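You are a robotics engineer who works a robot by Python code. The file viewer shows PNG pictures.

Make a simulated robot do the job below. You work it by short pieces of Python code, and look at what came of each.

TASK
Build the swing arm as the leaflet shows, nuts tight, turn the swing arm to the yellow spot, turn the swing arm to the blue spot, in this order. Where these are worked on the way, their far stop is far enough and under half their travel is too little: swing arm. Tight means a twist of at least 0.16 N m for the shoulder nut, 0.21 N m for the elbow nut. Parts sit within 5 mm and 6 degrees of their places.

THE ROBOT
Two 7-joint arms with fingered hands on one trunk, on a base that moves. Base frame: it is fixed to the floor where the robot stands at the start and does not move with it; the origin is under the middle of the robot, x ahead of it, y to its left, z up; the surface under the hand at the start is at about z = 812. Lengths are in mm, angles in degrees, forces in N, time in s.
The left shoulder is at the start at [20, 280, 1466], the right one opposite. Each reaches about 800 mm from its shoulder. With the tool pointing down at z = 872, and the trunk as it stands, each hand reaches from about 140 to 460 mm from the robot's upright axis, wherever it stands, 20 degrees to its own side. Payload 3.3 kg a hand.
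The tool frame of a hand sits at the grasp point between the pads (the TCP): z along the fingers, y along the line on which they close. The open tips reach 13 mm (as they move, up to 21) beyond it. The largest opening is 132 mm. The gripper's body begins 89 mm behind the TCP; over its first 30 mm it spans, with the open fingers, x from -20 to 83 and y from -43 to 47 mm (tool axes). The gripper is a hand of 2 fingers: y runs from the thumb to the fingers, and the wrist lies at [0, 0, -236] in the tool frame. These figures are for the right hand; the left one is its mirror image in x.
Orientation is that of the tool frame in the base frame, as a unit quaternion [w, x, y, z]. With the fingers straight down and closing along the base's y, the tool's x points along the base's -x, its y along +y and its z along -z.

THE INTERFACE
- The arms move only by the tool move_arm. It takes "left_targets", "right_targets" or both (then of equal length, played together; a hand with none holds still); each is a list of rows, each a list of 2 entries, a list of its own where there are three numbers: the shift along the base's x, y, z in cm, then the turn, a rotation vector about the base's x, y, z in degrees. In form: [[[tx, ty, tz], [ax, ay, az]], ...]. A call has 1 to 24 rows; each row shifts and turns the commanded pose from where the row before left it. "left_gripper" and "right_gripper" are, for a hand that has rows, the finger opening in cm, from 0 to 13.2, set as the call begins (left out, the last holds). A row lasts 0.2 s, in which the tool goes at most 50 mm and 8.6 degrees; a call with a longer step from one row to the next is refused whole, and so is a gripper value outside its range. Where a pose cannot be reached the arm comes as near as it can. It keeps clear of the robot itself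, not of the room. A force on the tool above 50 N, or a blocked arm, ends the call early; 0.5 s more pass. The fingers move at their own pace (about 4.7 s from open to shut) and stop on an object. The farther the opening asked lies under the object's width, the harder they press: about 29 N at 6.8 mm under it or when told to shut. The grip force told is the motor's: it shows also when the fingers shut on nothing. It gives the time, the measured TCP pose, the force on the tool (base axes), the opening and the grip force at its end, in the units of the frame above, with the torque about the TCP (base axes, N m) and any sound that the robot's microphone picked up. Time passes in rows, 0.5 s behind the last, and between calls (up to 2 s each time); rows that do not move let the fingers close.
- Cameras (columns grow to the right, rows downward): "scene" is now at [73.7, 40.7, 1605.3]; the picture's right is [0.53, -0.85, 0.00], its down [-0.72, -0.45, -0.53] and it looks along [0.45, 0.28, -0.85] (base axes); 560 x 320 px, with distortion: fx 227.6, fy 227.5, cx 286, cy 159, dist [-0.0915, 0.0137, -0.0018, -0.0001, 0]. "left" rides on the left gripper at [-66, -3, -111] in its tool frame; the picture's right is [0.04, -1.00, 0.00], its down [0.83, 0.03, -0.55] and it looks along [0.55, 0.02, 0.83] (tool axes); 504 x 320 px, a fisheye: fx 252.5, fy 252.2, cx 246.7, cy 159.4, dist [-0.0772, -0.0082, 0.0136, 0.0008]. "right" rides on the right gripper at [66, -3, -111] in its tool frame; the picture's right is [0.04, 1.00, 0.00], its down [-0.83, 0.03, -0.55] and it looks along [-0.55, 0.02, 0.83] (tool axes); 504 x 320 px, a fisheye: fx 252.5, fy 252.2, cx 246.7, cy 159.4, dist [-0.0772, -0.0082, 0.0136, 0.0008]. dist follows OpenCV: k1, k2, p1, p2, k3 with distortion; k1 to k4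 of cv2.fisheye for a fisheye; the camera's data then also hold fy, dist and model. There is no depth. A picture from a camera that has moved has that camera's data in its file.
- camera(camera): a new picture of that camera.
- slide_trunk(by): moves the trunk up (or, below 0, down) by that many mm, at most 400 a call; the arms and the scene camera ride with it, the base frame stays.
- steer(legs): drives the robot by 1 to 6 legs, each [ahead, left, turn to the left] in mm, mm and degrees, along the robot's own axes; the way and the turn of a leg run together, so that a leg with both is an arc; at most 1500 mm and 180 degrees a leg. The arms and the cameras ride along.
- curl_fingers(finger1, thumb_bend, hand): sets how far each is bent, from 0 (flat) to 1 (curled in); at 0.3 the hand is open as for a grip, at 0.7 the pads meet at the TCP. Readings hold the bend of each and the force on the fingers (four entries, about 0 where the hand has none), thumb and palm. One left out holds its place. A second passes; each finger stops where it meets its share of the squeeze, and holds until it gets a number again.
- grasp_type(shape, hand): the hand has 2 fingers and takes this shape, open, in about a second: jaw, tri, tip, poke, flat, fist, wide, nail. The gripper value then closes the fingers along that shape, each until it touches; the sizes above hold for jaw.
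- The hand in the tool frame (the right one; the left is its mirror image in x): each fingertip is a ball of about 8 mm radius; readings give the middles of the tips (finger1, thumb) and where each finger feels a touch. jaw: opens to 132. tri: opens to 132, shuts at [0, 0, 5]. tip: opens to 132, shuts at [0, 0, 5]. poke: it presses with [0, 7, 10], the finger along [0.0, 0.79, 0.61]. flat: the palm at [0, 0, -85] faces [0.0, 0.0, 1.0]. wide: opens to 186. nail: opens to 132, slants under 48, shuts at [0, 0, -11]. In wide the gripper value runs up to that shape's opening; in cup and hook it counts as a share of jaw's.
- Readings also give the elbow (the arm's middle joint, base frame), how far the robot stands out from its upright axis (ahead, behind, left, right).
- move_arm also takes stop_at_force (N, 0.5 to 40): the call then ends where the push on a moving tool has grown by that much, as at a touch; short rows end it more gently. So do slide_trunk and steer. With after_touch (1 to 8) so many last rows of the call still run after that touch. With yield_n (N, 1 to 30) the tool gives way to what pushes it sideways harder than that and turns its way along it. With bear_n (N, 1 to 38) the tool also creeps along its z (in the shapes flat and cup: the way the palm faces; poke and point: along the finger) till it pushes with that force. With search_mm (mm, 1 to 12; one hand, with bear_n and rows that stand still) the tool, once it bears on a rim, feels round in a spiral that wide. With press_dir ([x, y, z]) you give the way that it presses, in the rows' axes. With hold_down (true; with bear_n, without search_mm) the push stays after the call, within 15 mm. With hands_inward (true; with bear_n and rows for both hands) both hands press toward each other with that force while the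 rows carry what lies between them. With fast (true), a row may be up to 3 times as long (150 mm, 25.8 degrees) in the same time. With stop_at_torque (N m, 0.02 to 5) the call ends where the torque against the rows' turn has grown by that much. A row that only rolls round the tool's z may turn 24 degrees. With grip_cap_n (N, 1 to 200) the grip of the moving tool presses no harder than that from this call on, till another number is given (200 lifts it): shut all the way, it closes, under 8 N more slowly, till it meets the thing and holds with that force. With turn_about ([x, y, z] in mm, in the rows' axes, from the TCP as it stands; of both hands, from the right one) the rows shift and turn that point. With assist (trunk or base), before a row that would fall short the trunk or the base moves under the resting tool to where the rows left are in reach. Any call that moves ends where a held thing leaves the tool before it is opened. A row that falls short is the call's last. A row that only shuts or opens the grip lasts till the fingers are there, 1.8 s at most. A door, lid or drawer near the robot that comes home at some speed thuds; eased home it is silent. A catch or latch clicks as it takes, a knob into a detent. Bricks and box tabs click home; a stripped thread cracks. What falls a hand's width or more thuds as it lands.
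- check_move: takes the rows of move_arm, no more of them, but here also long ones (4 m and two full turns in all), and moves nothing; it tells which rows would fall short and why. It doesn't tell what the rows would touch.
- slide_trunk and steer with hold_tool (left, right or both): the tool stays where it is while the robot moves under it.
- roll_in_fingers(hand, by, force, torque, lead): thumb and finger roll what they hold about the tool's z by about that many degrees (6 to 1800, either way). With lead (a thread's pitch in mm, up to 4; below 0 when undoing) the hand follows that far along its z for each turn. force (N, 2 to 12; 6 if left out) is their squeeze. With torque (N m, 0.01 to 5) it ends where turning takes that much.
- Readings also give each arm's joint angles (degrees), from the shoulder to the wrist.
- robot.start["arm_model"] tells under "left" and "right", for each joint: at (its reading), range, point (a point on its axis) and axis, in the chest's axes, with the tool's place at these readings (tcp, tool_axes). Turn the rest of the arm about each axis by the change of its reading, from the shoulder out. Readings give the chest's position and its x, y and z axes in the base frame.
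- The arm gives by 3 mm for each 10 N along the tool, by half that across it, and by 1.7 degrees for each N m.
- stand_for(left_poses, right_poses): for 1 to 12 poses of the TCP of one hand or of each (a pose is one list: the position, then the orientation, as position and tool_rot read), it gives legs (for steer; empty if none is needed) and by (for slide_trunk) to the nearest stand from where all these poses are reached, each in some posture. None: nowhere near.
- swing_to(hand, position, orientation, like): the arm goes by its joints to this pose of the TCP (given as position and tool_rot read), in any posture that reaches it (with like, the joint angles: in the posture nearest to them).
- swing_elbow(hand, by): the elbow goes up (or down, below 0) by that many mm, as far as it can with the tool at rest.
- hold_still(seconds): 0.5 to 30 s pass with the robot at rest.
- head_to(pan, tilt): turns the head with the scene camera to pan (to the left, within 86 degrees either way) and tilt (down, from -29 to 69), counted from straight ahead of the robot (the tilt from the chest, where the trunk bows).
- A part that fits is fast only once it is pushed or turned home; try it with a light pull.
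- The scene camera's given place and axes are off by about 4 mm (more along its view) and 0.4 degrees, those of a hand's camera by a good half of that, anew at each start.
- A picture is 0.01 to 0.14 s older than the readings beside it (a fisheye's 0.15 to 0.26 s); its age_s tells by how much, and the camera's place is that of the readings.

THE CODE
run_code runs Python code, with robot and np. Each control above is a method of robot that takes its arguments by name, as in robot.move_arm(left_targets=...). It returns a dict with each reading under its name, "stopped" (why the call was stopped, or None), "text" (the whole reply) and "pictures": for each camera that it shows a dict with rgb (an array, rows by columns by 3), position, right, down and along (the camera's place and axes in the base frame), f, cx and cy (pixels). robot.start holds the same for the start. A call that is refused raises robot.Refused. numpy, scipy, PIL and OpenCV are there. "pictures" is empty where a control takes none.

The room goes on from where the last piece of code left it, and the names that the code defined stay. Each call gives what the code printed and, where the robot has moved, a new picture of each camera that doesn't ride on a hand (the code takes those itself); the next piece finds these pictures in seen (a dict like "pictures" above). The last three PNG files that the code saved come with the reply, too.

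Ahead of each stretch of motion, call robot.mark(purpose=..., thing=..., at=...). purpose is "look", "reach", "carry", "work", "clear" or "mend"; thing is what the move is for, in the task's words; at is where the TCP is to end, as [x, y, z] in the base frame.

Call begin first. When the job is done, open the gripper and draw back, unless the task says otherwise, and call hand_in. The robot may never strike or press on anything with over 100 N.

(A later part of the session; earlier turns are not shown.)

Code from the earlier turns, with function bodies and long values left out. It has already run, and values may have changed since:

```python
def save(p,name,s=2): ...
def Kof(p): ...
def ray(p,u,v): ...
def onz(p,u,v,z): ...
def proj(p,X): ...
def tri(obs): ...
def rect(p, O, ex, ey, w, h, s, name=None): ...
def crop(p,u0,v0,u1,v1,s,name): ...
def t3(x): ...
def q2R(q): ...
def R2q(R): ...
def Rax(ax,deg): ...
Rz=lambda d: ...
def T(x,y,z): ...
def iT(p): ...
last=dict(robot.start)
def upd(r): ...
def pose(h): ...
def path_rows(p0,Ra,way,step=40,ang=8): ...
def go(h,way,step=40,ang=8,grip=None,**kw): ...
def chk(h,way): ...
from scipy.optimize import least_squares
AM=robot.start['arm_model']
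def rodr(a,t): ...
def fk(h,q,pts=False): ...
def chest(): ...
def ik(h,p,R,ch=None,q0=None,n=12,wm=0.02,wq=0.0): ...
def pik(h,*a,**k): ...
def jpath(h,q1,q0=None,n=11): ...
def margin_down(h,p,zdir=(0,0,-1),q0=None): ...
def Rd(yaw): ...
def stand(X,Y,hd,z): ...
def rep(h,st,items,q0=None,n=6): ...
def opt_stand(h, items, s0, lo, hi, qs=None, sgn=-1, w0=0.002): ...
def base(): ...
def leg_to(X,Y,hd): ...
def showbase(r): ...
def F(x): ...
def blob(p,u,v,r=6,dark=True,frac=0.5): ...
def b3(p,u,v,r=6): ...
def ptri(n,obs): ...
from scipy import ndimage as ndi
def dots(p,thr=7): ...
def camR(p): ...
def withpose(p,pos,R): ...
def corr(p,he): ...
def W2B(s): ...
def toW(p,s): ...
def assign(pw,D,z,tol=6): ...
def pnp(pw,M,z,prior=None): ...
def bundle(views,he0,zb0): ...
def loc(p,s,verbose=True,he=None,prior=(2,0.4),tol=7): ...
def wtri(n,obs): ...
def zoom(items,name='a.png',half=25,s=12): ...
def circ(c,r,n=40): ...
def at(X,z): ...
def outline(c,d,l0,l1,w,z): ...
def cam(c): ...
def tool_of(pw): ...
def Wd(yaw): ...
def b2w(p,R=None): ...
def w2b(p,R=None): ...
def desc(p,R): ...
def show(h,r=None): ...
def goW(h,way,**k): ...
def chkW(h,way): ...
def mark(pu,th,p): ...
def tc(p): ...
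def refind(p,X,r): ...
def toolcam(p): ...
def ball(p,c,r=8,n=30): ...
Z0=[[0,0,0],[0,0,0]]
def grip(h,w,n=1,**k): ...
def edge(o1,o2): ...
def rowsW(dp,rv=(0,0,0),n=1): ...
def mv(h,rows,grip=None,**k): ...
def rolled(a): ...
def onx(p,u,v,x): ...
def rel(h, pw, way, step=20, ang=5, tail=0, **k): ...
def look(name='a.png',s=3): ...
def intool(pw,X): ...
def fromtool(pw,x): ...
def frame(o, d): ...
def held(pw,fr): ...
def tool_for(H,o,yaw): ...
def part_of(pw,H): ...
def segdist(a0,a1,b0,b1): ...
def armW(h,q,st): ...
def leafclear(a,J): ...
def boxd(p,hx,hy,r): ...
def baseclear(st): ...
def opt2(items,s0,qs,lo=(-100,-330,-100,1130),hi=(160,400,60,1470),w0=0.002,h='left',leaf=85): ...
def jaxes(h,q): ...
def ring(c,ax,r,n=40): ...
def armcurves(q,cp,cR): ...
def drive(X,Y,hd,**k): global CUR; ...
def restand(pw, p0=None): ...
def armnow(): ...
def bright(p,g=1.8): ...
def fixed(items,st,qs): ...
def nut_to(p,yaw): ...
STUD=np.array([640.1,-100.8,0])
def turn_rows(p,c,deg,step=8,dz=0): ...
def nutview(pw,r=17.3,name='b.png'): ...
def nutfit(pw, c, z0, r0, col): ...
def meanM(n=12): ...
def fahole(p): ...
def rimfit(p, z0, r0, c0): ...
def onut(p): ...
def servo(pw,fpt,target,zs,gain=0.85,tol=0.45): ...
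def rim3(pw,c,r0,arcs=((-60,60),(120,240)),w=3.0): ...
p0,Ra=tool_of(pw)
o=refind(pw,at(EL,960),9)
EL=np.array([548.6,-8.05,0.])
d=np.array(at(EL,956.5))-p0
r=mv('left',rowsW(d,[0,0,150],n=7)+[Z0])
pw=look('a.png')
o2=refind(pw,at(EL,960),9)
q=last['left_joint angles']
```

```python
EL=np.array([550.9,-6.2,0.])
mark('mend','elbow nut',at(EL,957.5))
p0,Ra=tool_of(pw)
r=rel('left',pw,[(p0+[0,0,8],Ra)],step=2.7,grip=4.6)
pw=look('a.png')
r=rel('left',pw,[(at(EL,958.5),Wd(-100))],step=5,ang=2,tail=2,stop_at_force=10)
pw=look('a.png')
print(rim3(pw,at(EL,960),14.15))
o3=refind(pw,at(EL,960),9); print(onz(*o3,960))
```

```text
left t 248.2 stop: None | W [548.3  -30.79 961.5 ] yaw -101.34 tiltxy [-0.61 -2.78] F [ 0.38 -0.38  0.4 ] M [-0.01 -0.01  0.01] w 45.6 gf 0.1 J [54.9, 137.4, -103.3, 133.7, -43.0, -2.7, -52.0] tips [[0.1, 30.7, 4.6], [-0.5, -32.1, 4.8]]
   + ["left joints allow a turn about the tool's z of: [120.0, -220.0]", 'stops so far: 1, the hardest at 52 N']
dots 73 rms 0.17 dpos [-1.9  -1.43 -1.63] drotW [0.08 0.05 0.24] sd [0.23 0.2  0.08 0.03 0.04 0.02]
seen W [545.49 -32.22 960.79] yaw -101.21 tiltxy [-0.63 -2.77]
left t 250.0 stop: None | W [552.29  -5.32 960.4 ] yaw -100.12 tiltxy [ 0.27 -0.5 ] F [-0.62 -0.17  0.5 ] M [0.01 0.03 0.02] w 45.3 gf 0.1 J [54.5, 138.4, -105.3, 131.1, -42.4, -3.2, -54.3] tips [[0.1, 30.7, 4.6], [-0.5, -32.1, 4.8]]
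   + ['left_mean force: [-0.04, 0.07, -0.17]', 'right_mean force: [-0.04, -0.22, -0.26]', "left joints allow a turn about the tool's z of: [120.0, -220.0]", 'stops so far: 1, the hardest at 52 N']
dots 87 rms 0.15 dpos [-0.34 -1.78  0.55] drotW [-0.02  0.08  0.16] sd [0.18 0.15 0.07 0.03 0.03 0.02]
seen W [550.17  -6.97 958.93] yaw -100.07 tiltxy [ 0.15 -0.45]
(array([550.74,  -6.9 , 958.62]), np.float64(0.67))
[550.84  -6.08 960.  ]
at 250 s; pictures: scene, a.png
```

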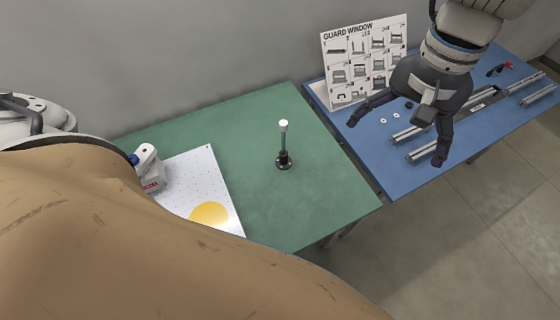

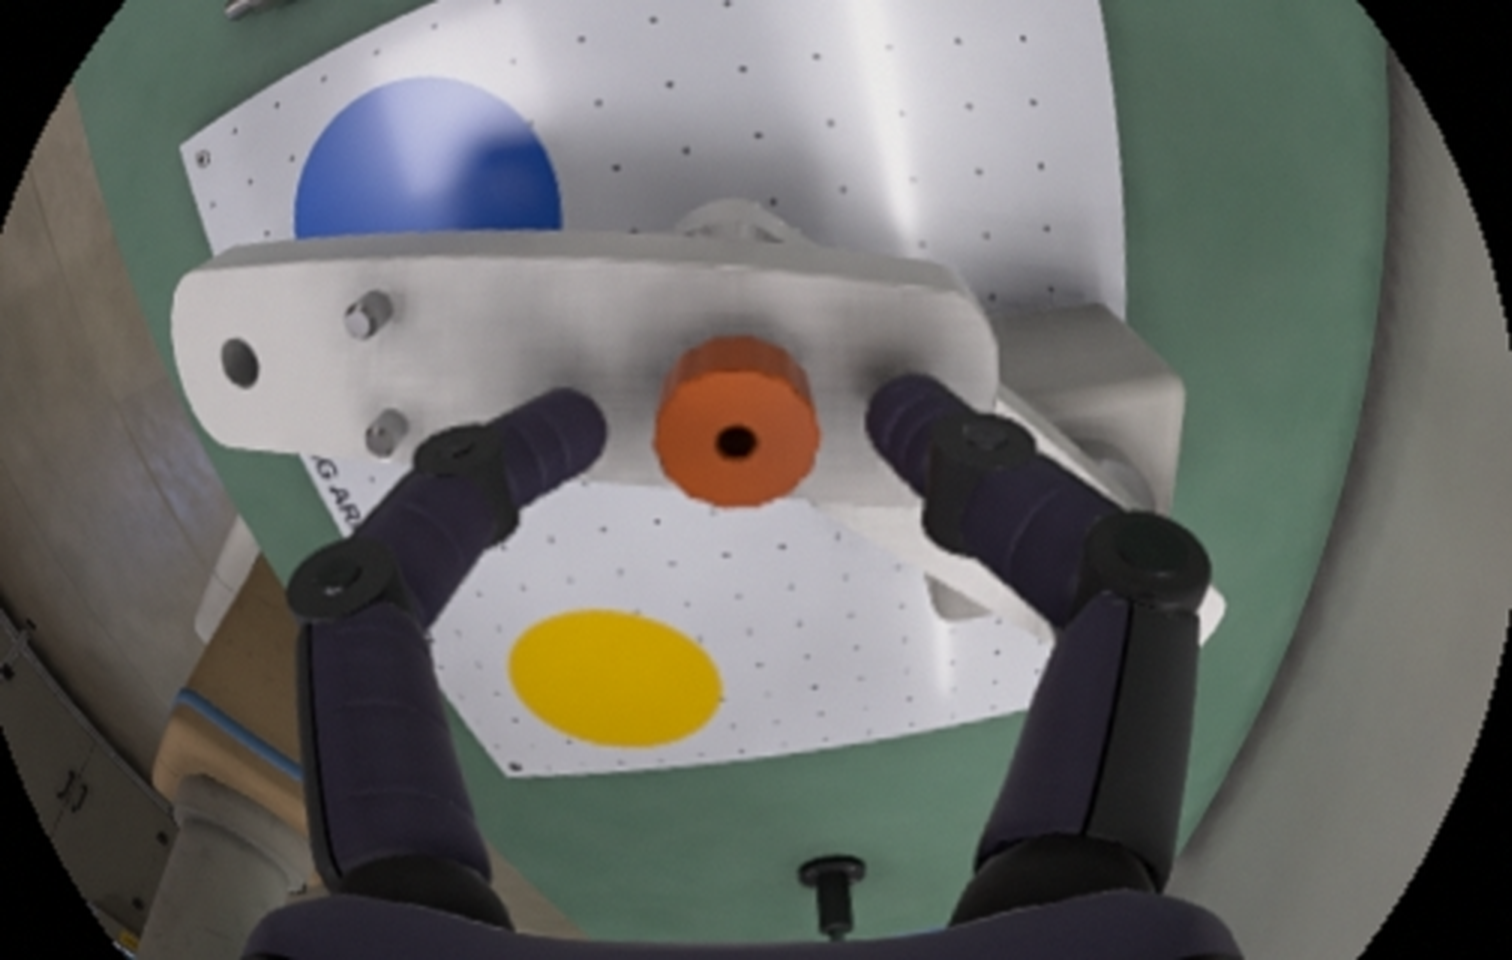

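```python
N0=pw
mark('work','elbow nut',at(EL,956))
r=upd(robot.roll_in_fingers(hand='left',by=1080,lead=1.0,torque=0.28)); show('left',r)
pw=look('a.png')
print(rim3(pw,at(EL,958),14.15))
o3=refind(pw,at(EL,958),9); print(onz(*o3,958))
```

```text
left t 308.8 stop: None | W [553.11  -4.91 956.  ] yaw -100.28 tiltxy [-0.52  0.24] F [0.1 0.5 0. ] M [-0.04  0.04 -0.01] w 36.3 gf 0.0 J [15.2, 129.8, -103.1, 130.5, -5.0, -1.9, -50.0] tips [[-0.4, 26.3, 5.3], [-0.2, -25.6, 3.8]]
   + ['left_mean force: [-0.72, 0.42, -0.18]', 'right_mean force: [0.05, -0.02, 0.05]', 'stops so far: 1, the hardest at 52 N', 'fingers rolled: 1080.0', 'strokes: 8']
dots 75 rms 0.13 dpos [-1.44 -0.15  0.07] drotW [ 0.01 -0.06  0.16] sd [0.18 0.15 0.07 0.03 0.03 0.02]
seen W [550.74  -4.88 955.08] yaw -100.17 tiltxy [-0.57  0.14]
(array([550.95,   2.57, 973.34]), np.float64(1.19))
[546.86 -10.77 958.  ]
at 309 s; pictures: scene, a.png
```

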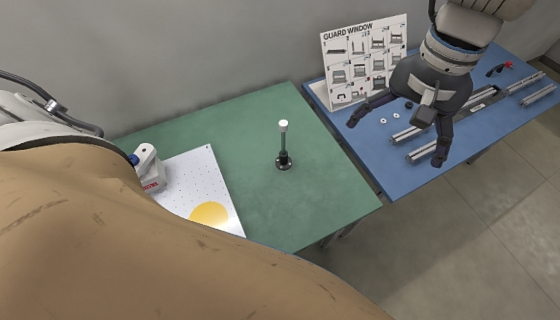

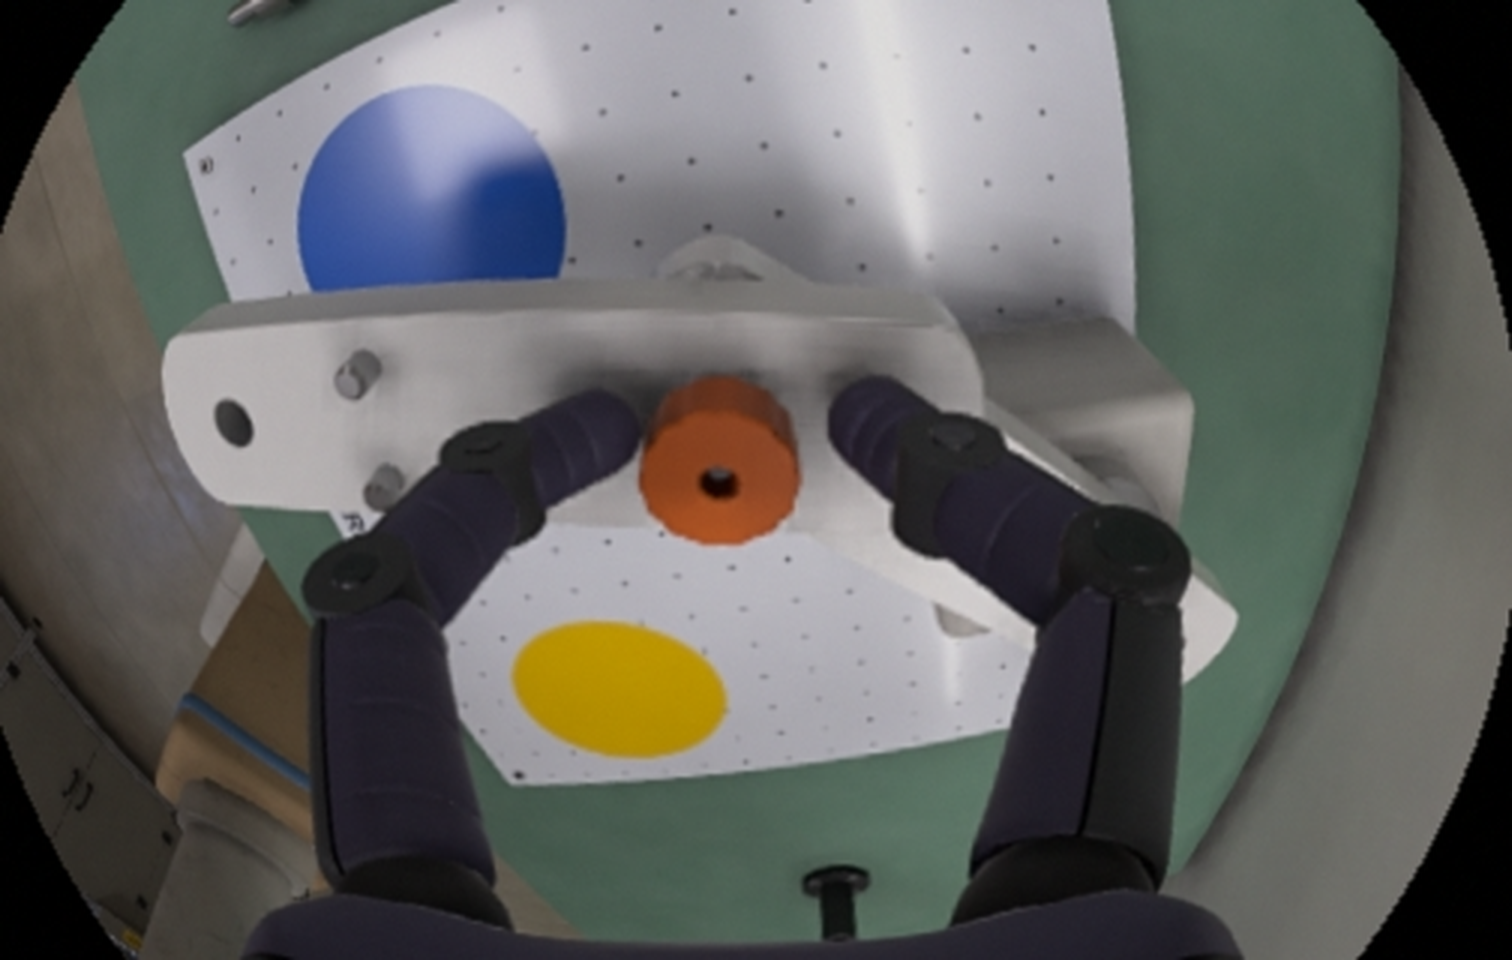

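```python
N1=pw
def nutc(pw,c,r0,w=2.0):
    # rim fit with the axis 130 mm from the shoulder stud
    im=pw['rgb'].astype(np.float32); c=np.array(c,float)
    for it in range(3):
        pts=[]; cdir=np.arctan2(c[1]-pw['position'][1],c[0]-pw['position'][0])
        for a in cdir+np.radians(np.r_[-80:81:3]):
            rr=np.linspace(r0-w,r0+w,57); X=np.c_[c[0]+rr*np.cos(a),c[1]+rr*np.sin(a),0*rr+c[2]]; q=proj(pw,X)
            v=np.stack([ndi.map_coordinates(im[...,k],[q[:,1],q[:,0]],order=1) for k in range(3)],1); dv=np.linalg.norm(np.gradient(ndi.gaussian_filter1d(v,3,axis=0),axis=0),axis=1); pts.append(q[np.argmax(dv)])
        r=least_squares(lambda x:[np.linalg.norm((onz(pw,u,v,x[2])-x)[:2])-r0 for u,v in pts]+[5*(np.linalg.norm(x[:2]-STUD[:2])-130)],c,loss='soft_l1',f_scale=0.3); c=r.x
    return c.round(2),np.std(r.fun).round(2)
print(nutc(N0,[550.8,-6.2,960],14.15), nutc(N1,[546.8,-10.8,957.5],14.15))
c=nutc(N1,[546.8,-10.8,957.5],14.15)[0]
zoom([(pw,240,155,[circ(c,14.15),circ(c,3.3),circ(at(c,939),14.15)])],'b.png',40,10)
```

```text
(array([550.98,  -6.14, 959.6 ]), np.float64(0.2)) (array([547.12,  -9.95, 958.17]), np.float64(0.2))
at 309 s; pictures: b.png
```

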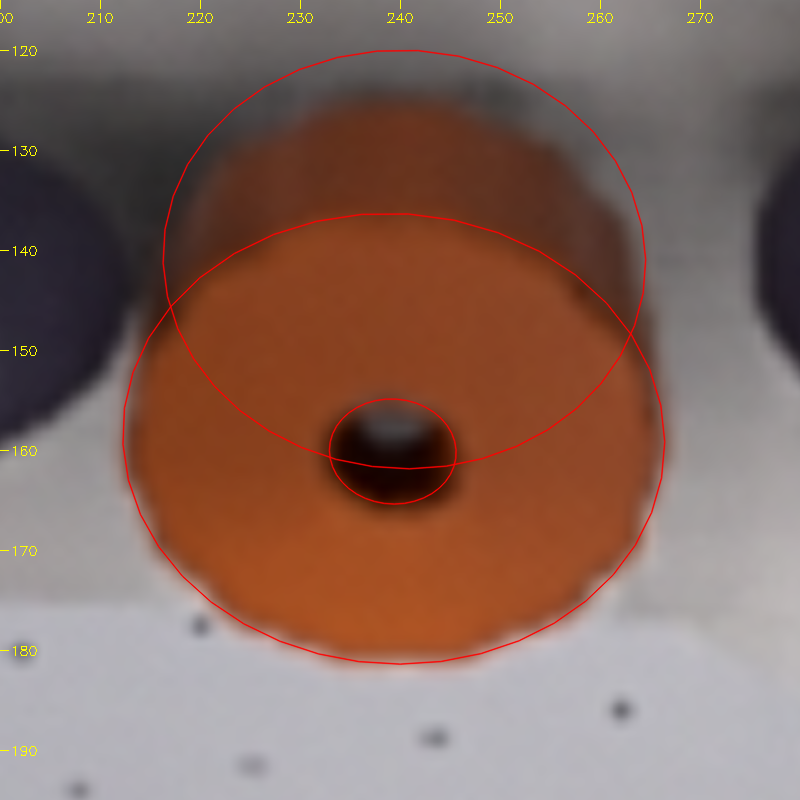

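```python
EL=np.array([547.0,-10.1,0.])
mark('work','elbow nut',at(EL,956))
r=rel('left',pw,[(at(EL,956.8),Wd(-100))],step=3,ang=2,tail=2)
pw=look('a.png')
c=nutc(pw,at(EL,958),14.15);print(c)
```

```text
left t 309.9 stop: None | W [550.6   -9.27 957.5 ] yaw -100.12 tiltxy [ 0.11 -0.2 ] F [1.21 0.03 0.  ] M [-0.   -0.01 -0.02] w 35.6 gf 0.1 J [15.6, 130.3, -103.7, 132.3, -4.3, -3.7, -50.4] tips [[-0.4, 26.3, 5.3], [-0.2, -25.6, 3.8]]
   + ['left_mean force: [0.14, -0.22, -0.1]', 'right_mean force: [-0.19, 0.4, -0.39]', "left joints allow a turn about the tool's z of: [120.0, -220.0]", 'stops so far: 1, the hardest at 52 N']
dots 88 rms 0.14 dpos [-1.23 -1.8  -0.94] drotW [0.06 0.08 0.23] sd [0.18 0.14 0.06 0.03 0.03 0.02]
seen W [547.4  -10.46 956.52] yaw -100.14 tiltxy [ 0.16 -0.18]
(array([547.17,  -9.91, 958.26]), np.float64(0.22))
at 310 s; pictures: scene, a.png
```

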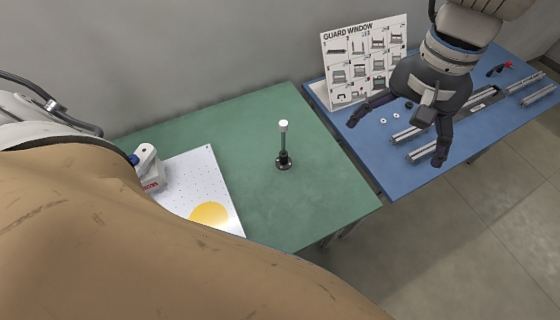

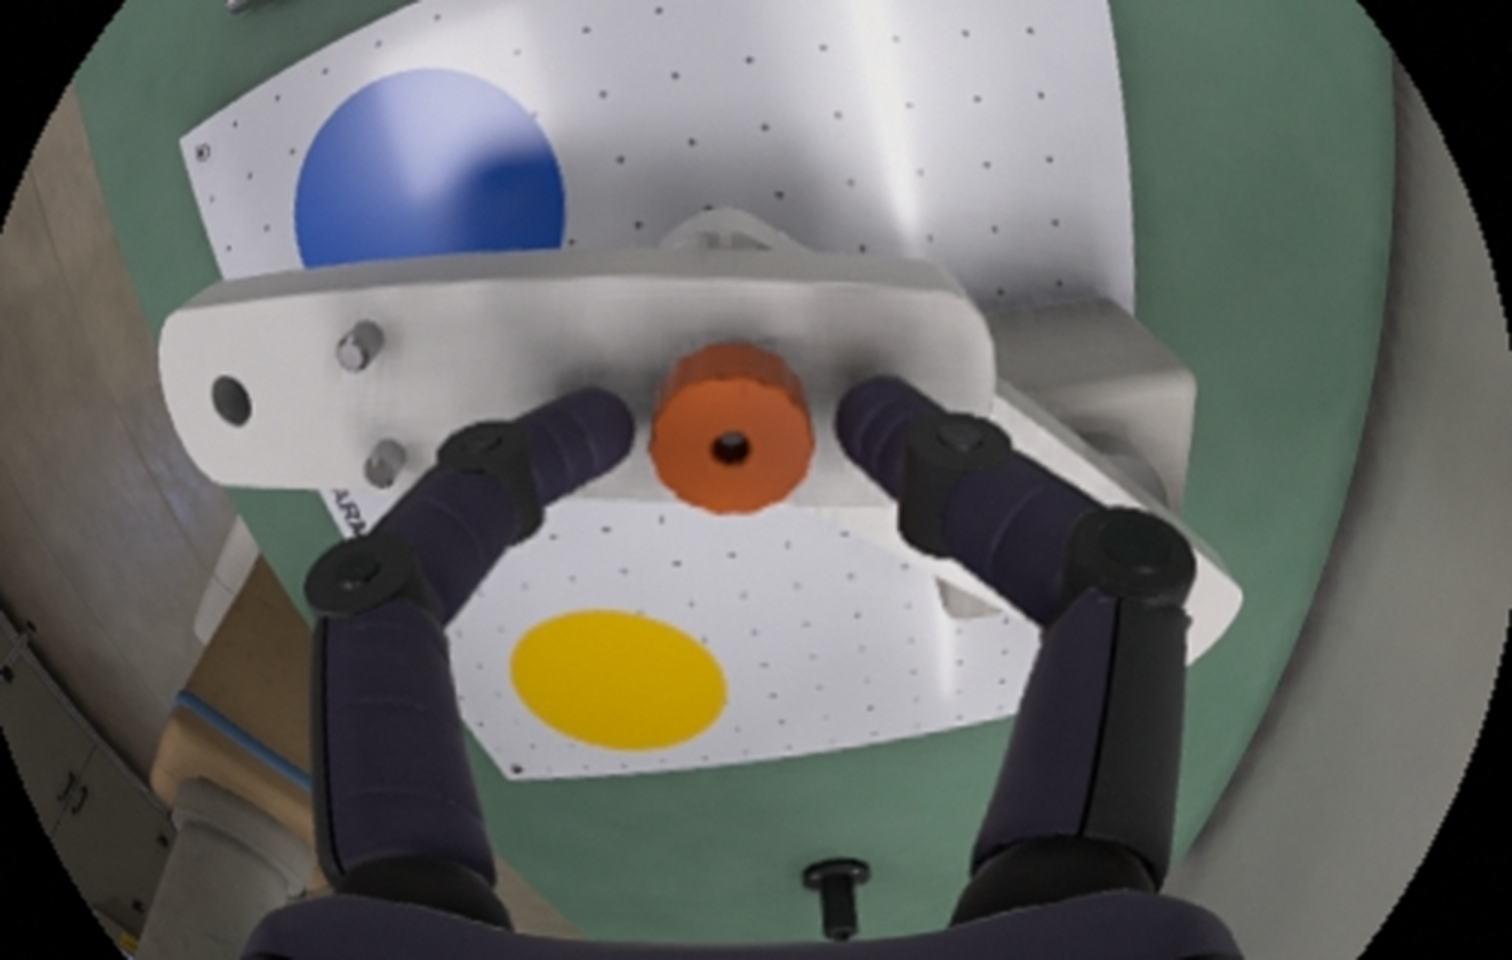

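```python
N2=pw
r=mv('left',[Z0]*3,grip=1.8,grip_cap_n=18)
r=mv('left',rowsW([0,0,0],[0,0,-48],n=24),stop_at_torque=0.27)
r=upd(robot.hold_still(seconds=0.5)); show('left',r)
pw=look('a.png')
c=nutc(pw,at(EL,958),14.15);print(c)
```

```text
left t 311.3 stop: None | W [550.79  -9.35 957.  ] yaw -100.12 tiltxy [ 0.11 -0.2 ] F [ 0.52  0.21 -0.1 ] M [0.   0.   0.01] w 24.3 gf 17.8 J [15.6, 130.2, -103.7, 132.3, -4.3, -3.8, -50.4] tips [[0.4, 19.6, 5.0], [-0.1, -19.4, 4.6]]
   + ['left_mean force: [0.08, -0.18, 0.04]', 'left_touch: [[-0.2, 13.2, 5.6], [0.2, -13.8, 3.8]]', 'right_mean force: [-0.28, -0.24, -0.09]', "left joints allow a turn about the tool's z of: [120.0, -220.0]", 'stops so far: 1, the hardest at 52 N']
left t 317.3 stop: stopped in row 17 (left hand): the held thing left the tool; the commanded pose is now the measured one | W [549.94 -10.84 958.8 ] yaw -133.40 tiltxy [ 0.14 -0.09] F [ 0.38 -0.38  0.2 ] M [-0.02  0.03 -0.03] w 16.9 gf 0.0 J [13.6, 130.3, -102.9, 132.3, -3.1, -3.3, -83.2] tips [[-0.3, 15.1, 5.2], [0.5, -16.9, 3.6]]
   + ["left joints allow a turn about the tool's z of: [90.0, -250.0]", 'stops so far: 1, the hardest at 52 N', 'stopped in row 17 (left hand): the held thing left the tool; the commanded pose is now the measured one']
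left t 317.9 stop: None | W [549.96 -10.52 958.9 ] yaw -133.40 tiltxy [ 0.14 -0.09] F [-0.08  0.58  0.1 ] M [-0.03 -0.02 -0.04] w 18.5 gf 0.1 J [13.6, 130.3, -102.9, 132.3, -3.1, -3.2, -83.2] tips [[-0.3, 17.3, 4.6], [0.5, -16.9, 3.6]]
   + ['left_mean force: [0.12, 0.18, 0.0]', 'right_mean force: [0.2, 0.36, 0.33]', 'stops so far: 1, the hardest at 52 N']
dots 64 rms 0.12 dpos [-2.93 -1.22 -0.69] drotW [-0.01 -0.    0.17] sd [0.14 0.2  0.07 0.04 0.03 0.02]
seen W [547.05 -10.2  957.85] yaw -133.44 tiltxy [-0.04 -0.12]
(array([561.22,   2.72, 983.66]), np.float64(0.81))
at 318 s; pictures: scene, a.png
```

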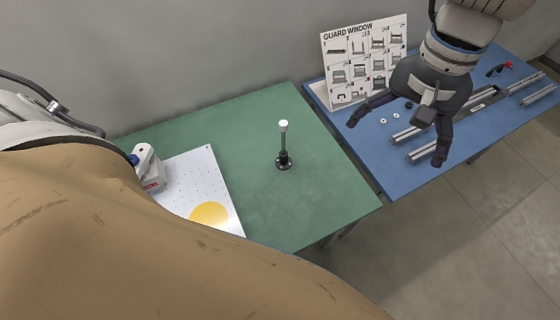

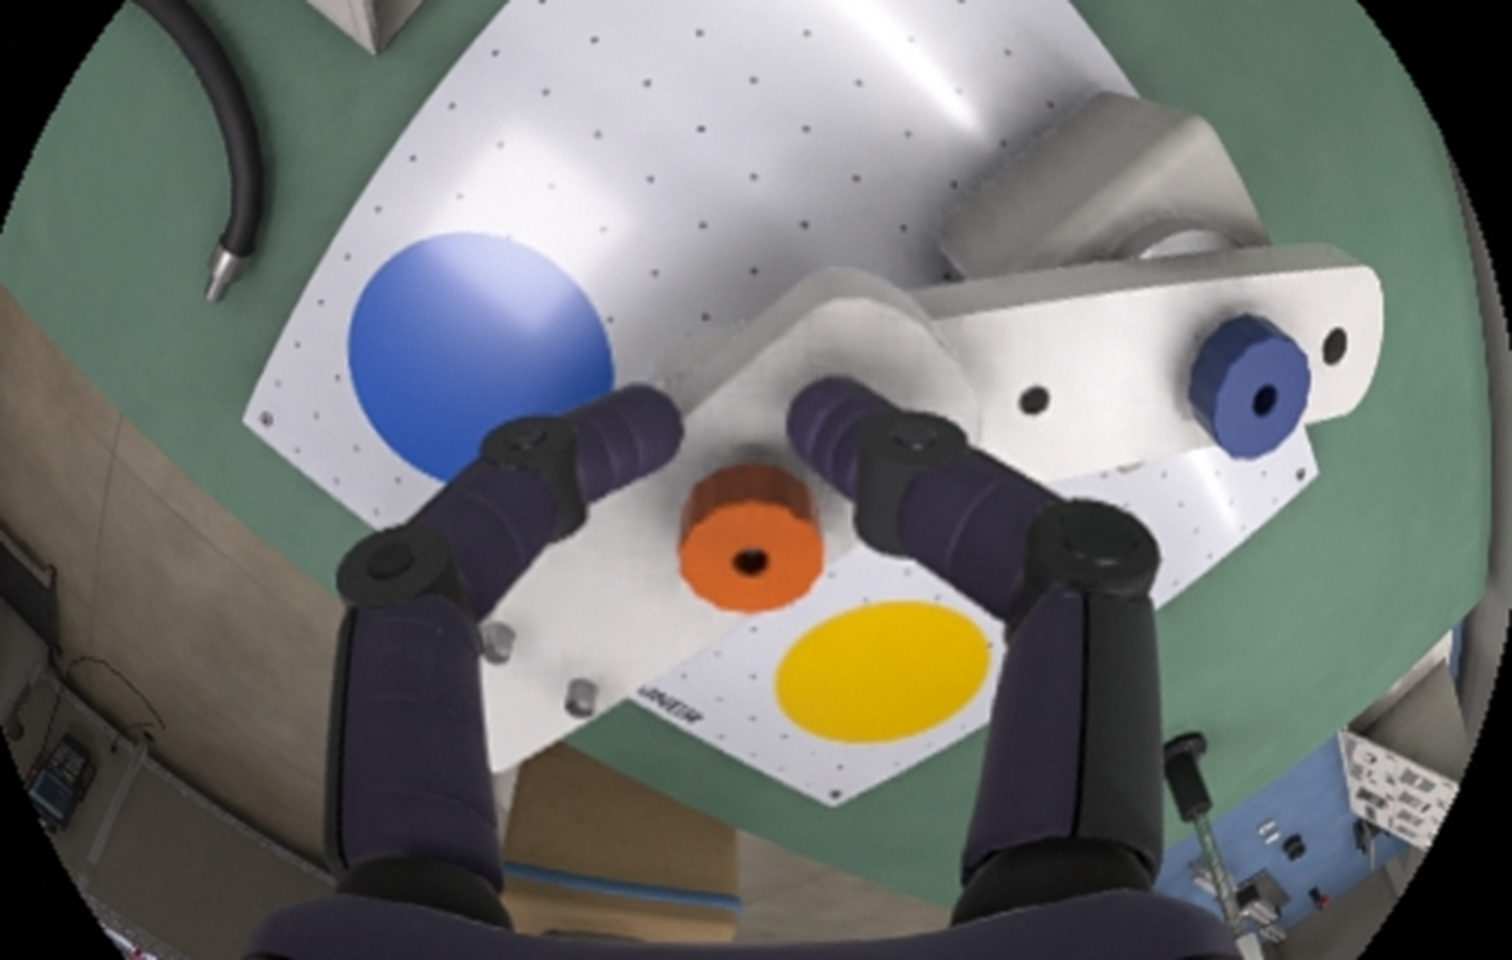

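```python
o=b3(pw,750,561,8); c0=onz(*o,958.2); c=nutc(pw,c0,14.15); print(c0,c)
EL=np.array([c[0][0],c[0][1],0.]); UAY=np.degrees(np.arctan2(STUD[1]-EL[1],STUD[0]-EL[0])); print(UAY)
p0,Ra=tool_of(pw)
mark('mend','elbow nut',at(EL,956))
r=rel('left',pw,[(p0+[0,0,18],Wd(-110)),(at(EL,976),Wd(-50)),(at(EL,966),Wd(UAY+10))],step=8,ang=8,tail=2,grip=4.2)
pw=look('a.png'); print(nutc(pw,at(EL,958),14.15))
```

```text
[530.56 -30.95 958.2 ] (array([530.12, -31.47, 956.88]), np.float64(0.2))
-32.22681236185195
left t 321.3 stop: None | W [532.46 -31.77 966.7 ] yaw -22.46 tiltxy [-0.15 -0.06] F [ 0.14 -0.17 -0.5 ] M [ 0.02 -0.01  0.  ] w 42.1 gf 0.0 J [13.8, 132.2, -100.0, 138.8, -6.1, -7.7, 30.1] tips [[-0.6, 28.7, 4.9], [0.0, -29.1, 4.7]]
   + ['left_mean force: [0.13, -0.17, -0.35]', 'right_mean force: [0.43, 0.35, -0.08]', "left joints allow a turn about the tool's z of: [200.0, -140.0]", 'stops so far: 1, the hardest at 52 N']
dots 87 rms 0.11 dpos [-0.6   0.17 -0.39] drotW [-0.05  0.04  0.16] sd [0.15 0.17 0.08 0.03 0.02 0.01]
seen W [531.97 -32.31 965.87] yaw -22.33 tiltxy [-0.17 -0.06]
(array([530.49, -30.89, 957.23]), np.float64(0.2))
at 321 s; pictures: scene, a.png
```

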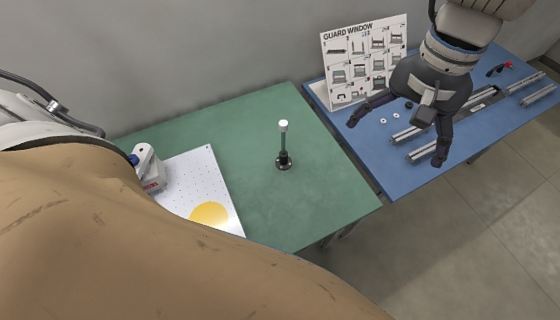

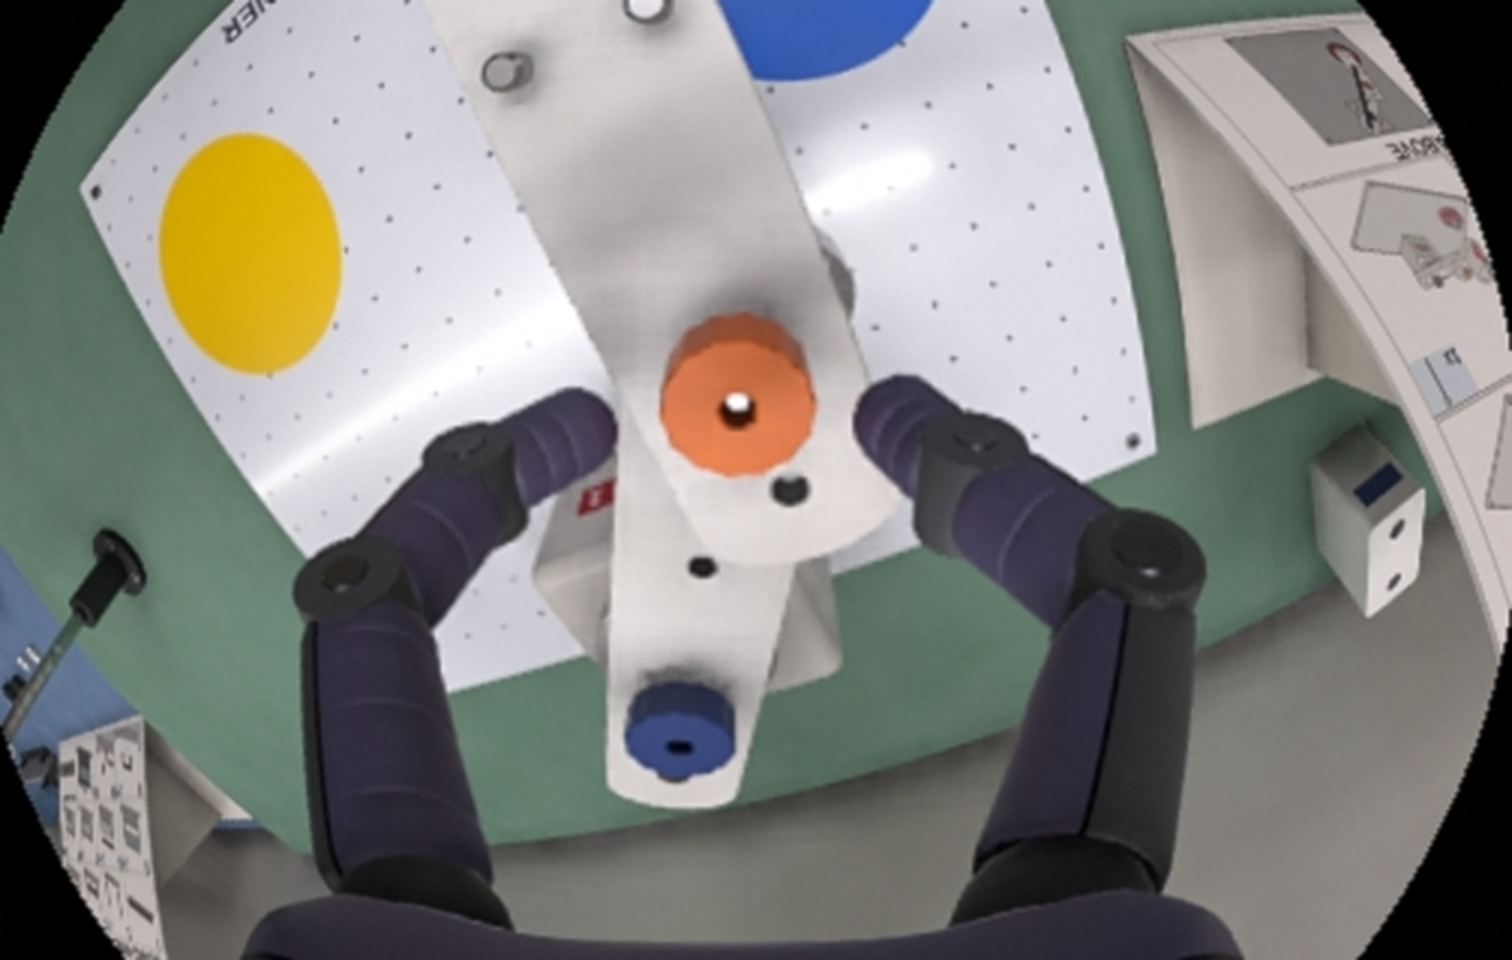

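```python
N3=pw; EL=np.array([530.5,-30.9,0.])
r=rel('left',pw,[(at(EL,955.8),Wd(-22.3))],step=4,tail=2)
pw=look('a.png'); p0,Ra=tool_of(pw)
if np.linalg.norm((p0-EL)[:2])<1.0:
    r=mv('left',[Z0]*3,grip=1.4,grip_cap_n=200)
    pw=look('a.png'); print(nutc(pw,at(EL,957.2),14.15))
```

```text
left t 322.4 stop: None | W [531.43 -30.35 955.7 ] yaw -22.46 tiltxy [-0.15 -0.06] F [ 0.68  0.58 -0.8 ] M [ 0.01 -0.01 -0.04] w 42.1 gf 0.1 J [14.6, 129.5, -101.6, 137.5, -5.2, -9.2, 29.3] tips [[-0.6, 28.7, 4.9], [0.0, -29.1, 4.7]]
   + ['left_mean force: [0.06, 0.18, -0.23]', 'right_mean force: [-0.45, -0.06, 0.33]', "left joints allow a turn about the tool's z of: [200.0, -140.0]", 'stops so far: 1, the hardest at 52 N']
dots 86 rms 0.10 dpos [-0.81 -0.36 -1.2 ] drotW [-0.02  0.09  0.21] sd [0.15 0.16 0.08 0.03 0.02 0.01]
seen W [531.53 -29.77 954.36] yaw -22.48 tiltxy [-0.17 -0.06]
at 322 s; pictures: scene, a.png
```

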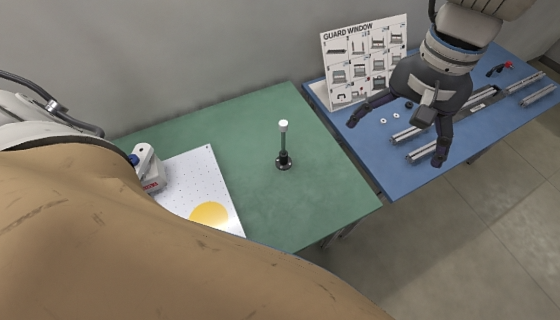

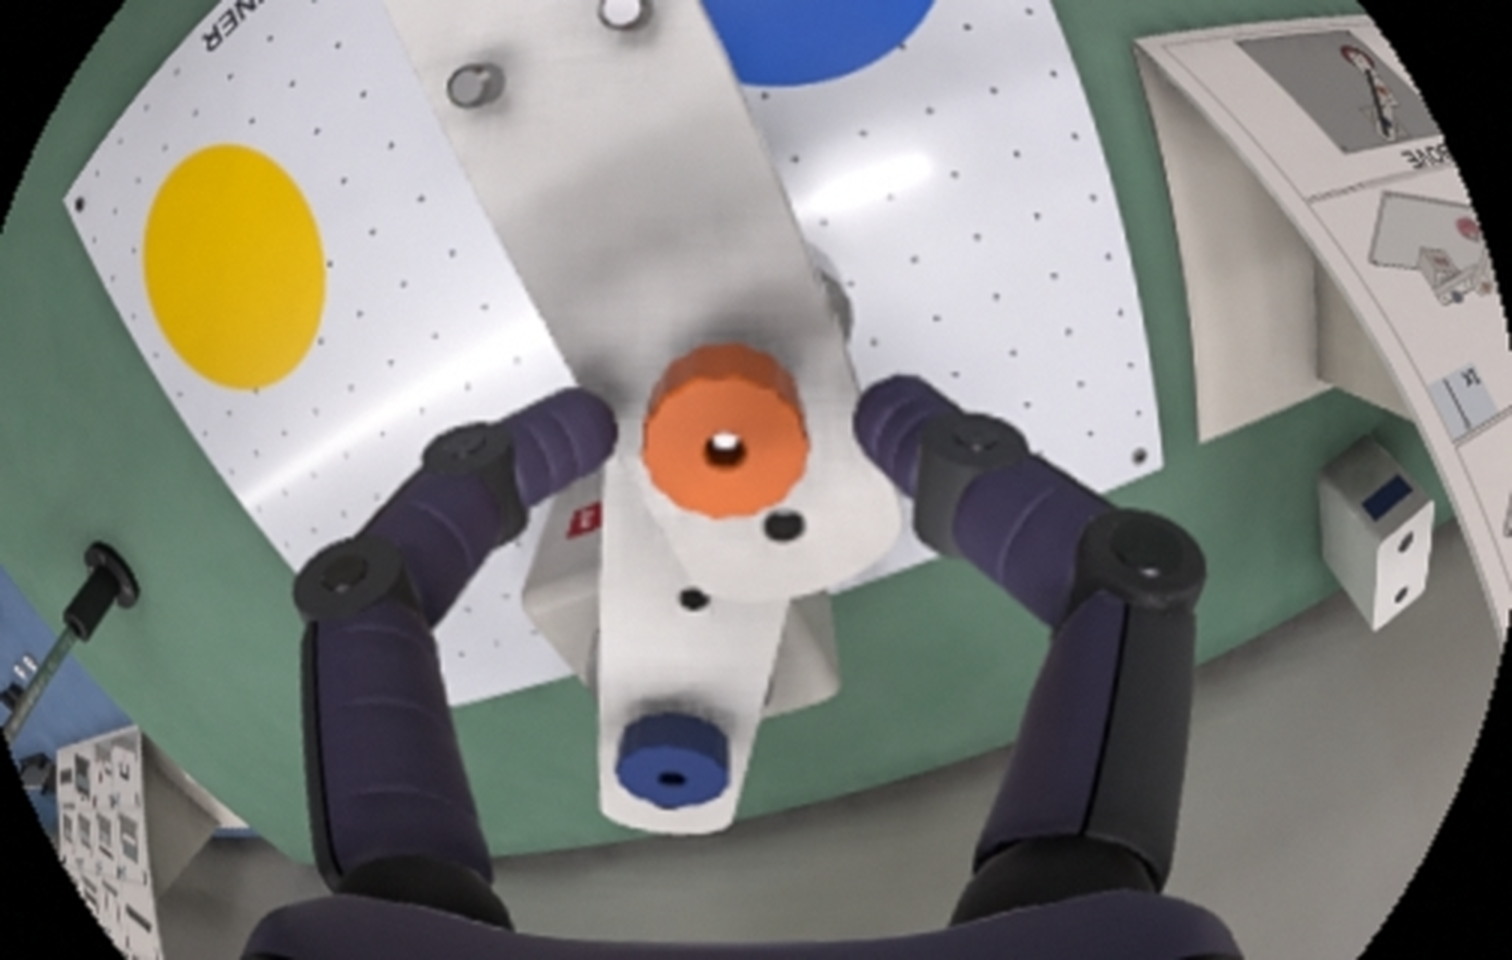

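```python
mark('work','elbow nut',at(EL,954.5))
r=mv('left',[Z0]*3,grip=1.4,grip_cap_n=200)
pw=look('a.png'); print(nutc(pw,at(EL,957.2),14.15))
```

```text
left t 323.9 stop: None | W [530.97 -30.16 955.3 ] yaw -22.46 tiltxy [-0.15 -0.06] F [-1.95  1.04  0.3 ] M [ 0.01  0.02 -0.02] w 25.3 gf 14.9 J [14.6, 129.4, -101.6, 137.5, -5.3, -9.3, 29.4] tips [[-0.2, 20.5, 4.4], [-0.6, -19.3, 4.6]]
   + ['left_mean force: [-0.93, 0.03, 0.25]', 'left_touch: [[1.2, 15.2, 4.8], [0.8, -14.5, 3.4]]', 'right_mean force: [0.03, 0.13, -0.01]', "left joints allow a turn about the tool's z of: [200.0, -140.0]", 'stops so far: 1, the hardest at 52 N']
dots 87 rms 0.11 dpos [-0.94 -0.58 -1.16] drotW [-0.03  0.12  0.23] sd [0.14 0.16 0.08 0.04 0.02 0.01]
seen W [530.9  -29.78 954.02] yaw -22.45 tiltxy [-0.25 -0.05]
(array([531.03, -30.06, 958.06]), np.float64(0.48))
at 324 s; pictures: scene, a.png
```

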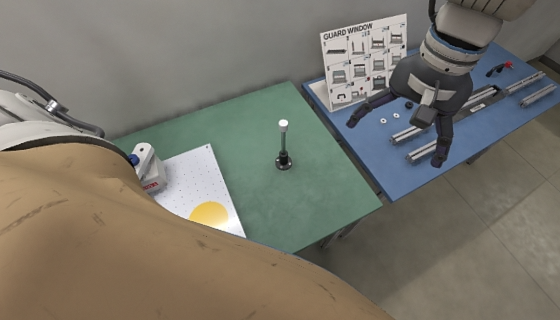

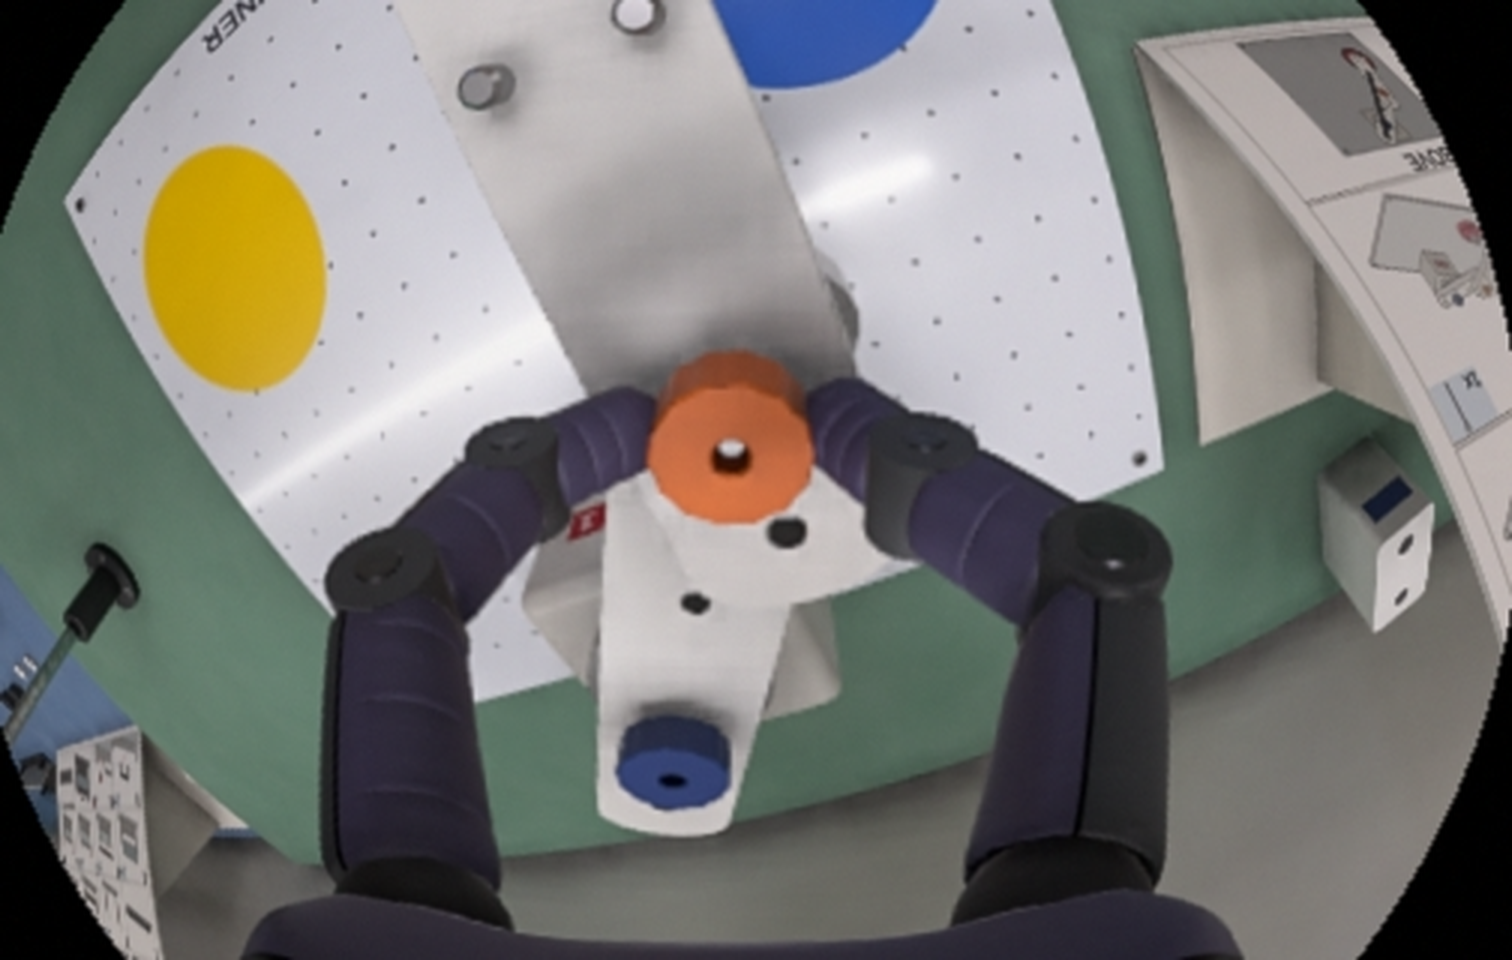

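```python
EL=np.array([530.9,-30.2,0.])
r=mv('left',turn_rows(EL,STUD,-13,step=1.7)+[Z0])
pw=look('a.png'); p0,Ra=tool_of(pw); print(nutc(pw,at(p0,957.2),14.15)); N4=pw
if not r['stopped']:
    r=mv('left',rowsW([0,0,0],[0,0,-8],n=6)+[Z0]*2,stop_at_torque=0.27)
    pw=look('b.png')
```

```text
left t 326.1 stop: None | W [549.02  -7.62 954.6 ] yaw -34.85 tiltxy [-0.15  0.21] F [-1.91  1.9   0.  ] M [0.   0.03 0.05] w 24.3 gf 28.8 J [14.6, 129.6, -103.4, 131.9, -3.9, -3.8, 15.1] tips [[0.2, 19.1, 4.4], [-0.6, -19.3, 4.6]]
   + ['left_touch: [[0.8, 14.4, 4.4], [1.8, -13.4, 4.5]]', "left joints allow a turn about the tool's z of: [190.0, -160.0]", 'stops so far: 1, the hardest at 52 N']
dots 89 rms 0.11 dpos [ 0.31 -0.78 -1.08] drotW [-0.1   0.11  0.1 ] sd [0.15 0.17 0.09 0.04 0.03 0.01]
seen W [548.48  -7.62 954.06] yaw -34.94 tiltxy [-0.1   0.11]
(array([548.81,  -8.24, 958.13]), np.float64(0.44))
left t 328.4 stop: None | W [550.47  -7.8  953.9 ] yaw -42.84 tiltxy [ 0.13 -0.22] F [ 1.27  0.44 -0.3 ] M [-0.02  0.04  0.12] w 24.5 gf 29.0 J [14.5, 129.8, -104.0, 132.0, -2.9, -3.7, 6.7] tips [[0.2, 19.1, 4.4], [-0.6, -19.3, 4.6]]
   + ['left_mean force: [0.78, 1.18, 0.15]', 'left_touch: [[-0.4, 14.8, 5.0], [-0.4, -14.2, 3.7]]', 'right_mean force: [0.03, -0.08, -0.04]', "left joints allow a turn about the tool's z of: [180.0, -160.0]", 'stops so far: 1, the hardest at 52 N']
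dots 85 rms 0.11 dpos [ 0.39 -0.13 -1.03] drotW [0.   0.15 0.13] sd [0.16 0.16 0.08 0.03 0.03 0.01]
seen W [549.45  -8.05 954.29] yaw -42.88 tiltxy [ 0.18 -0.21]
at 328 s; pictures: scene, a.png, b.png
```

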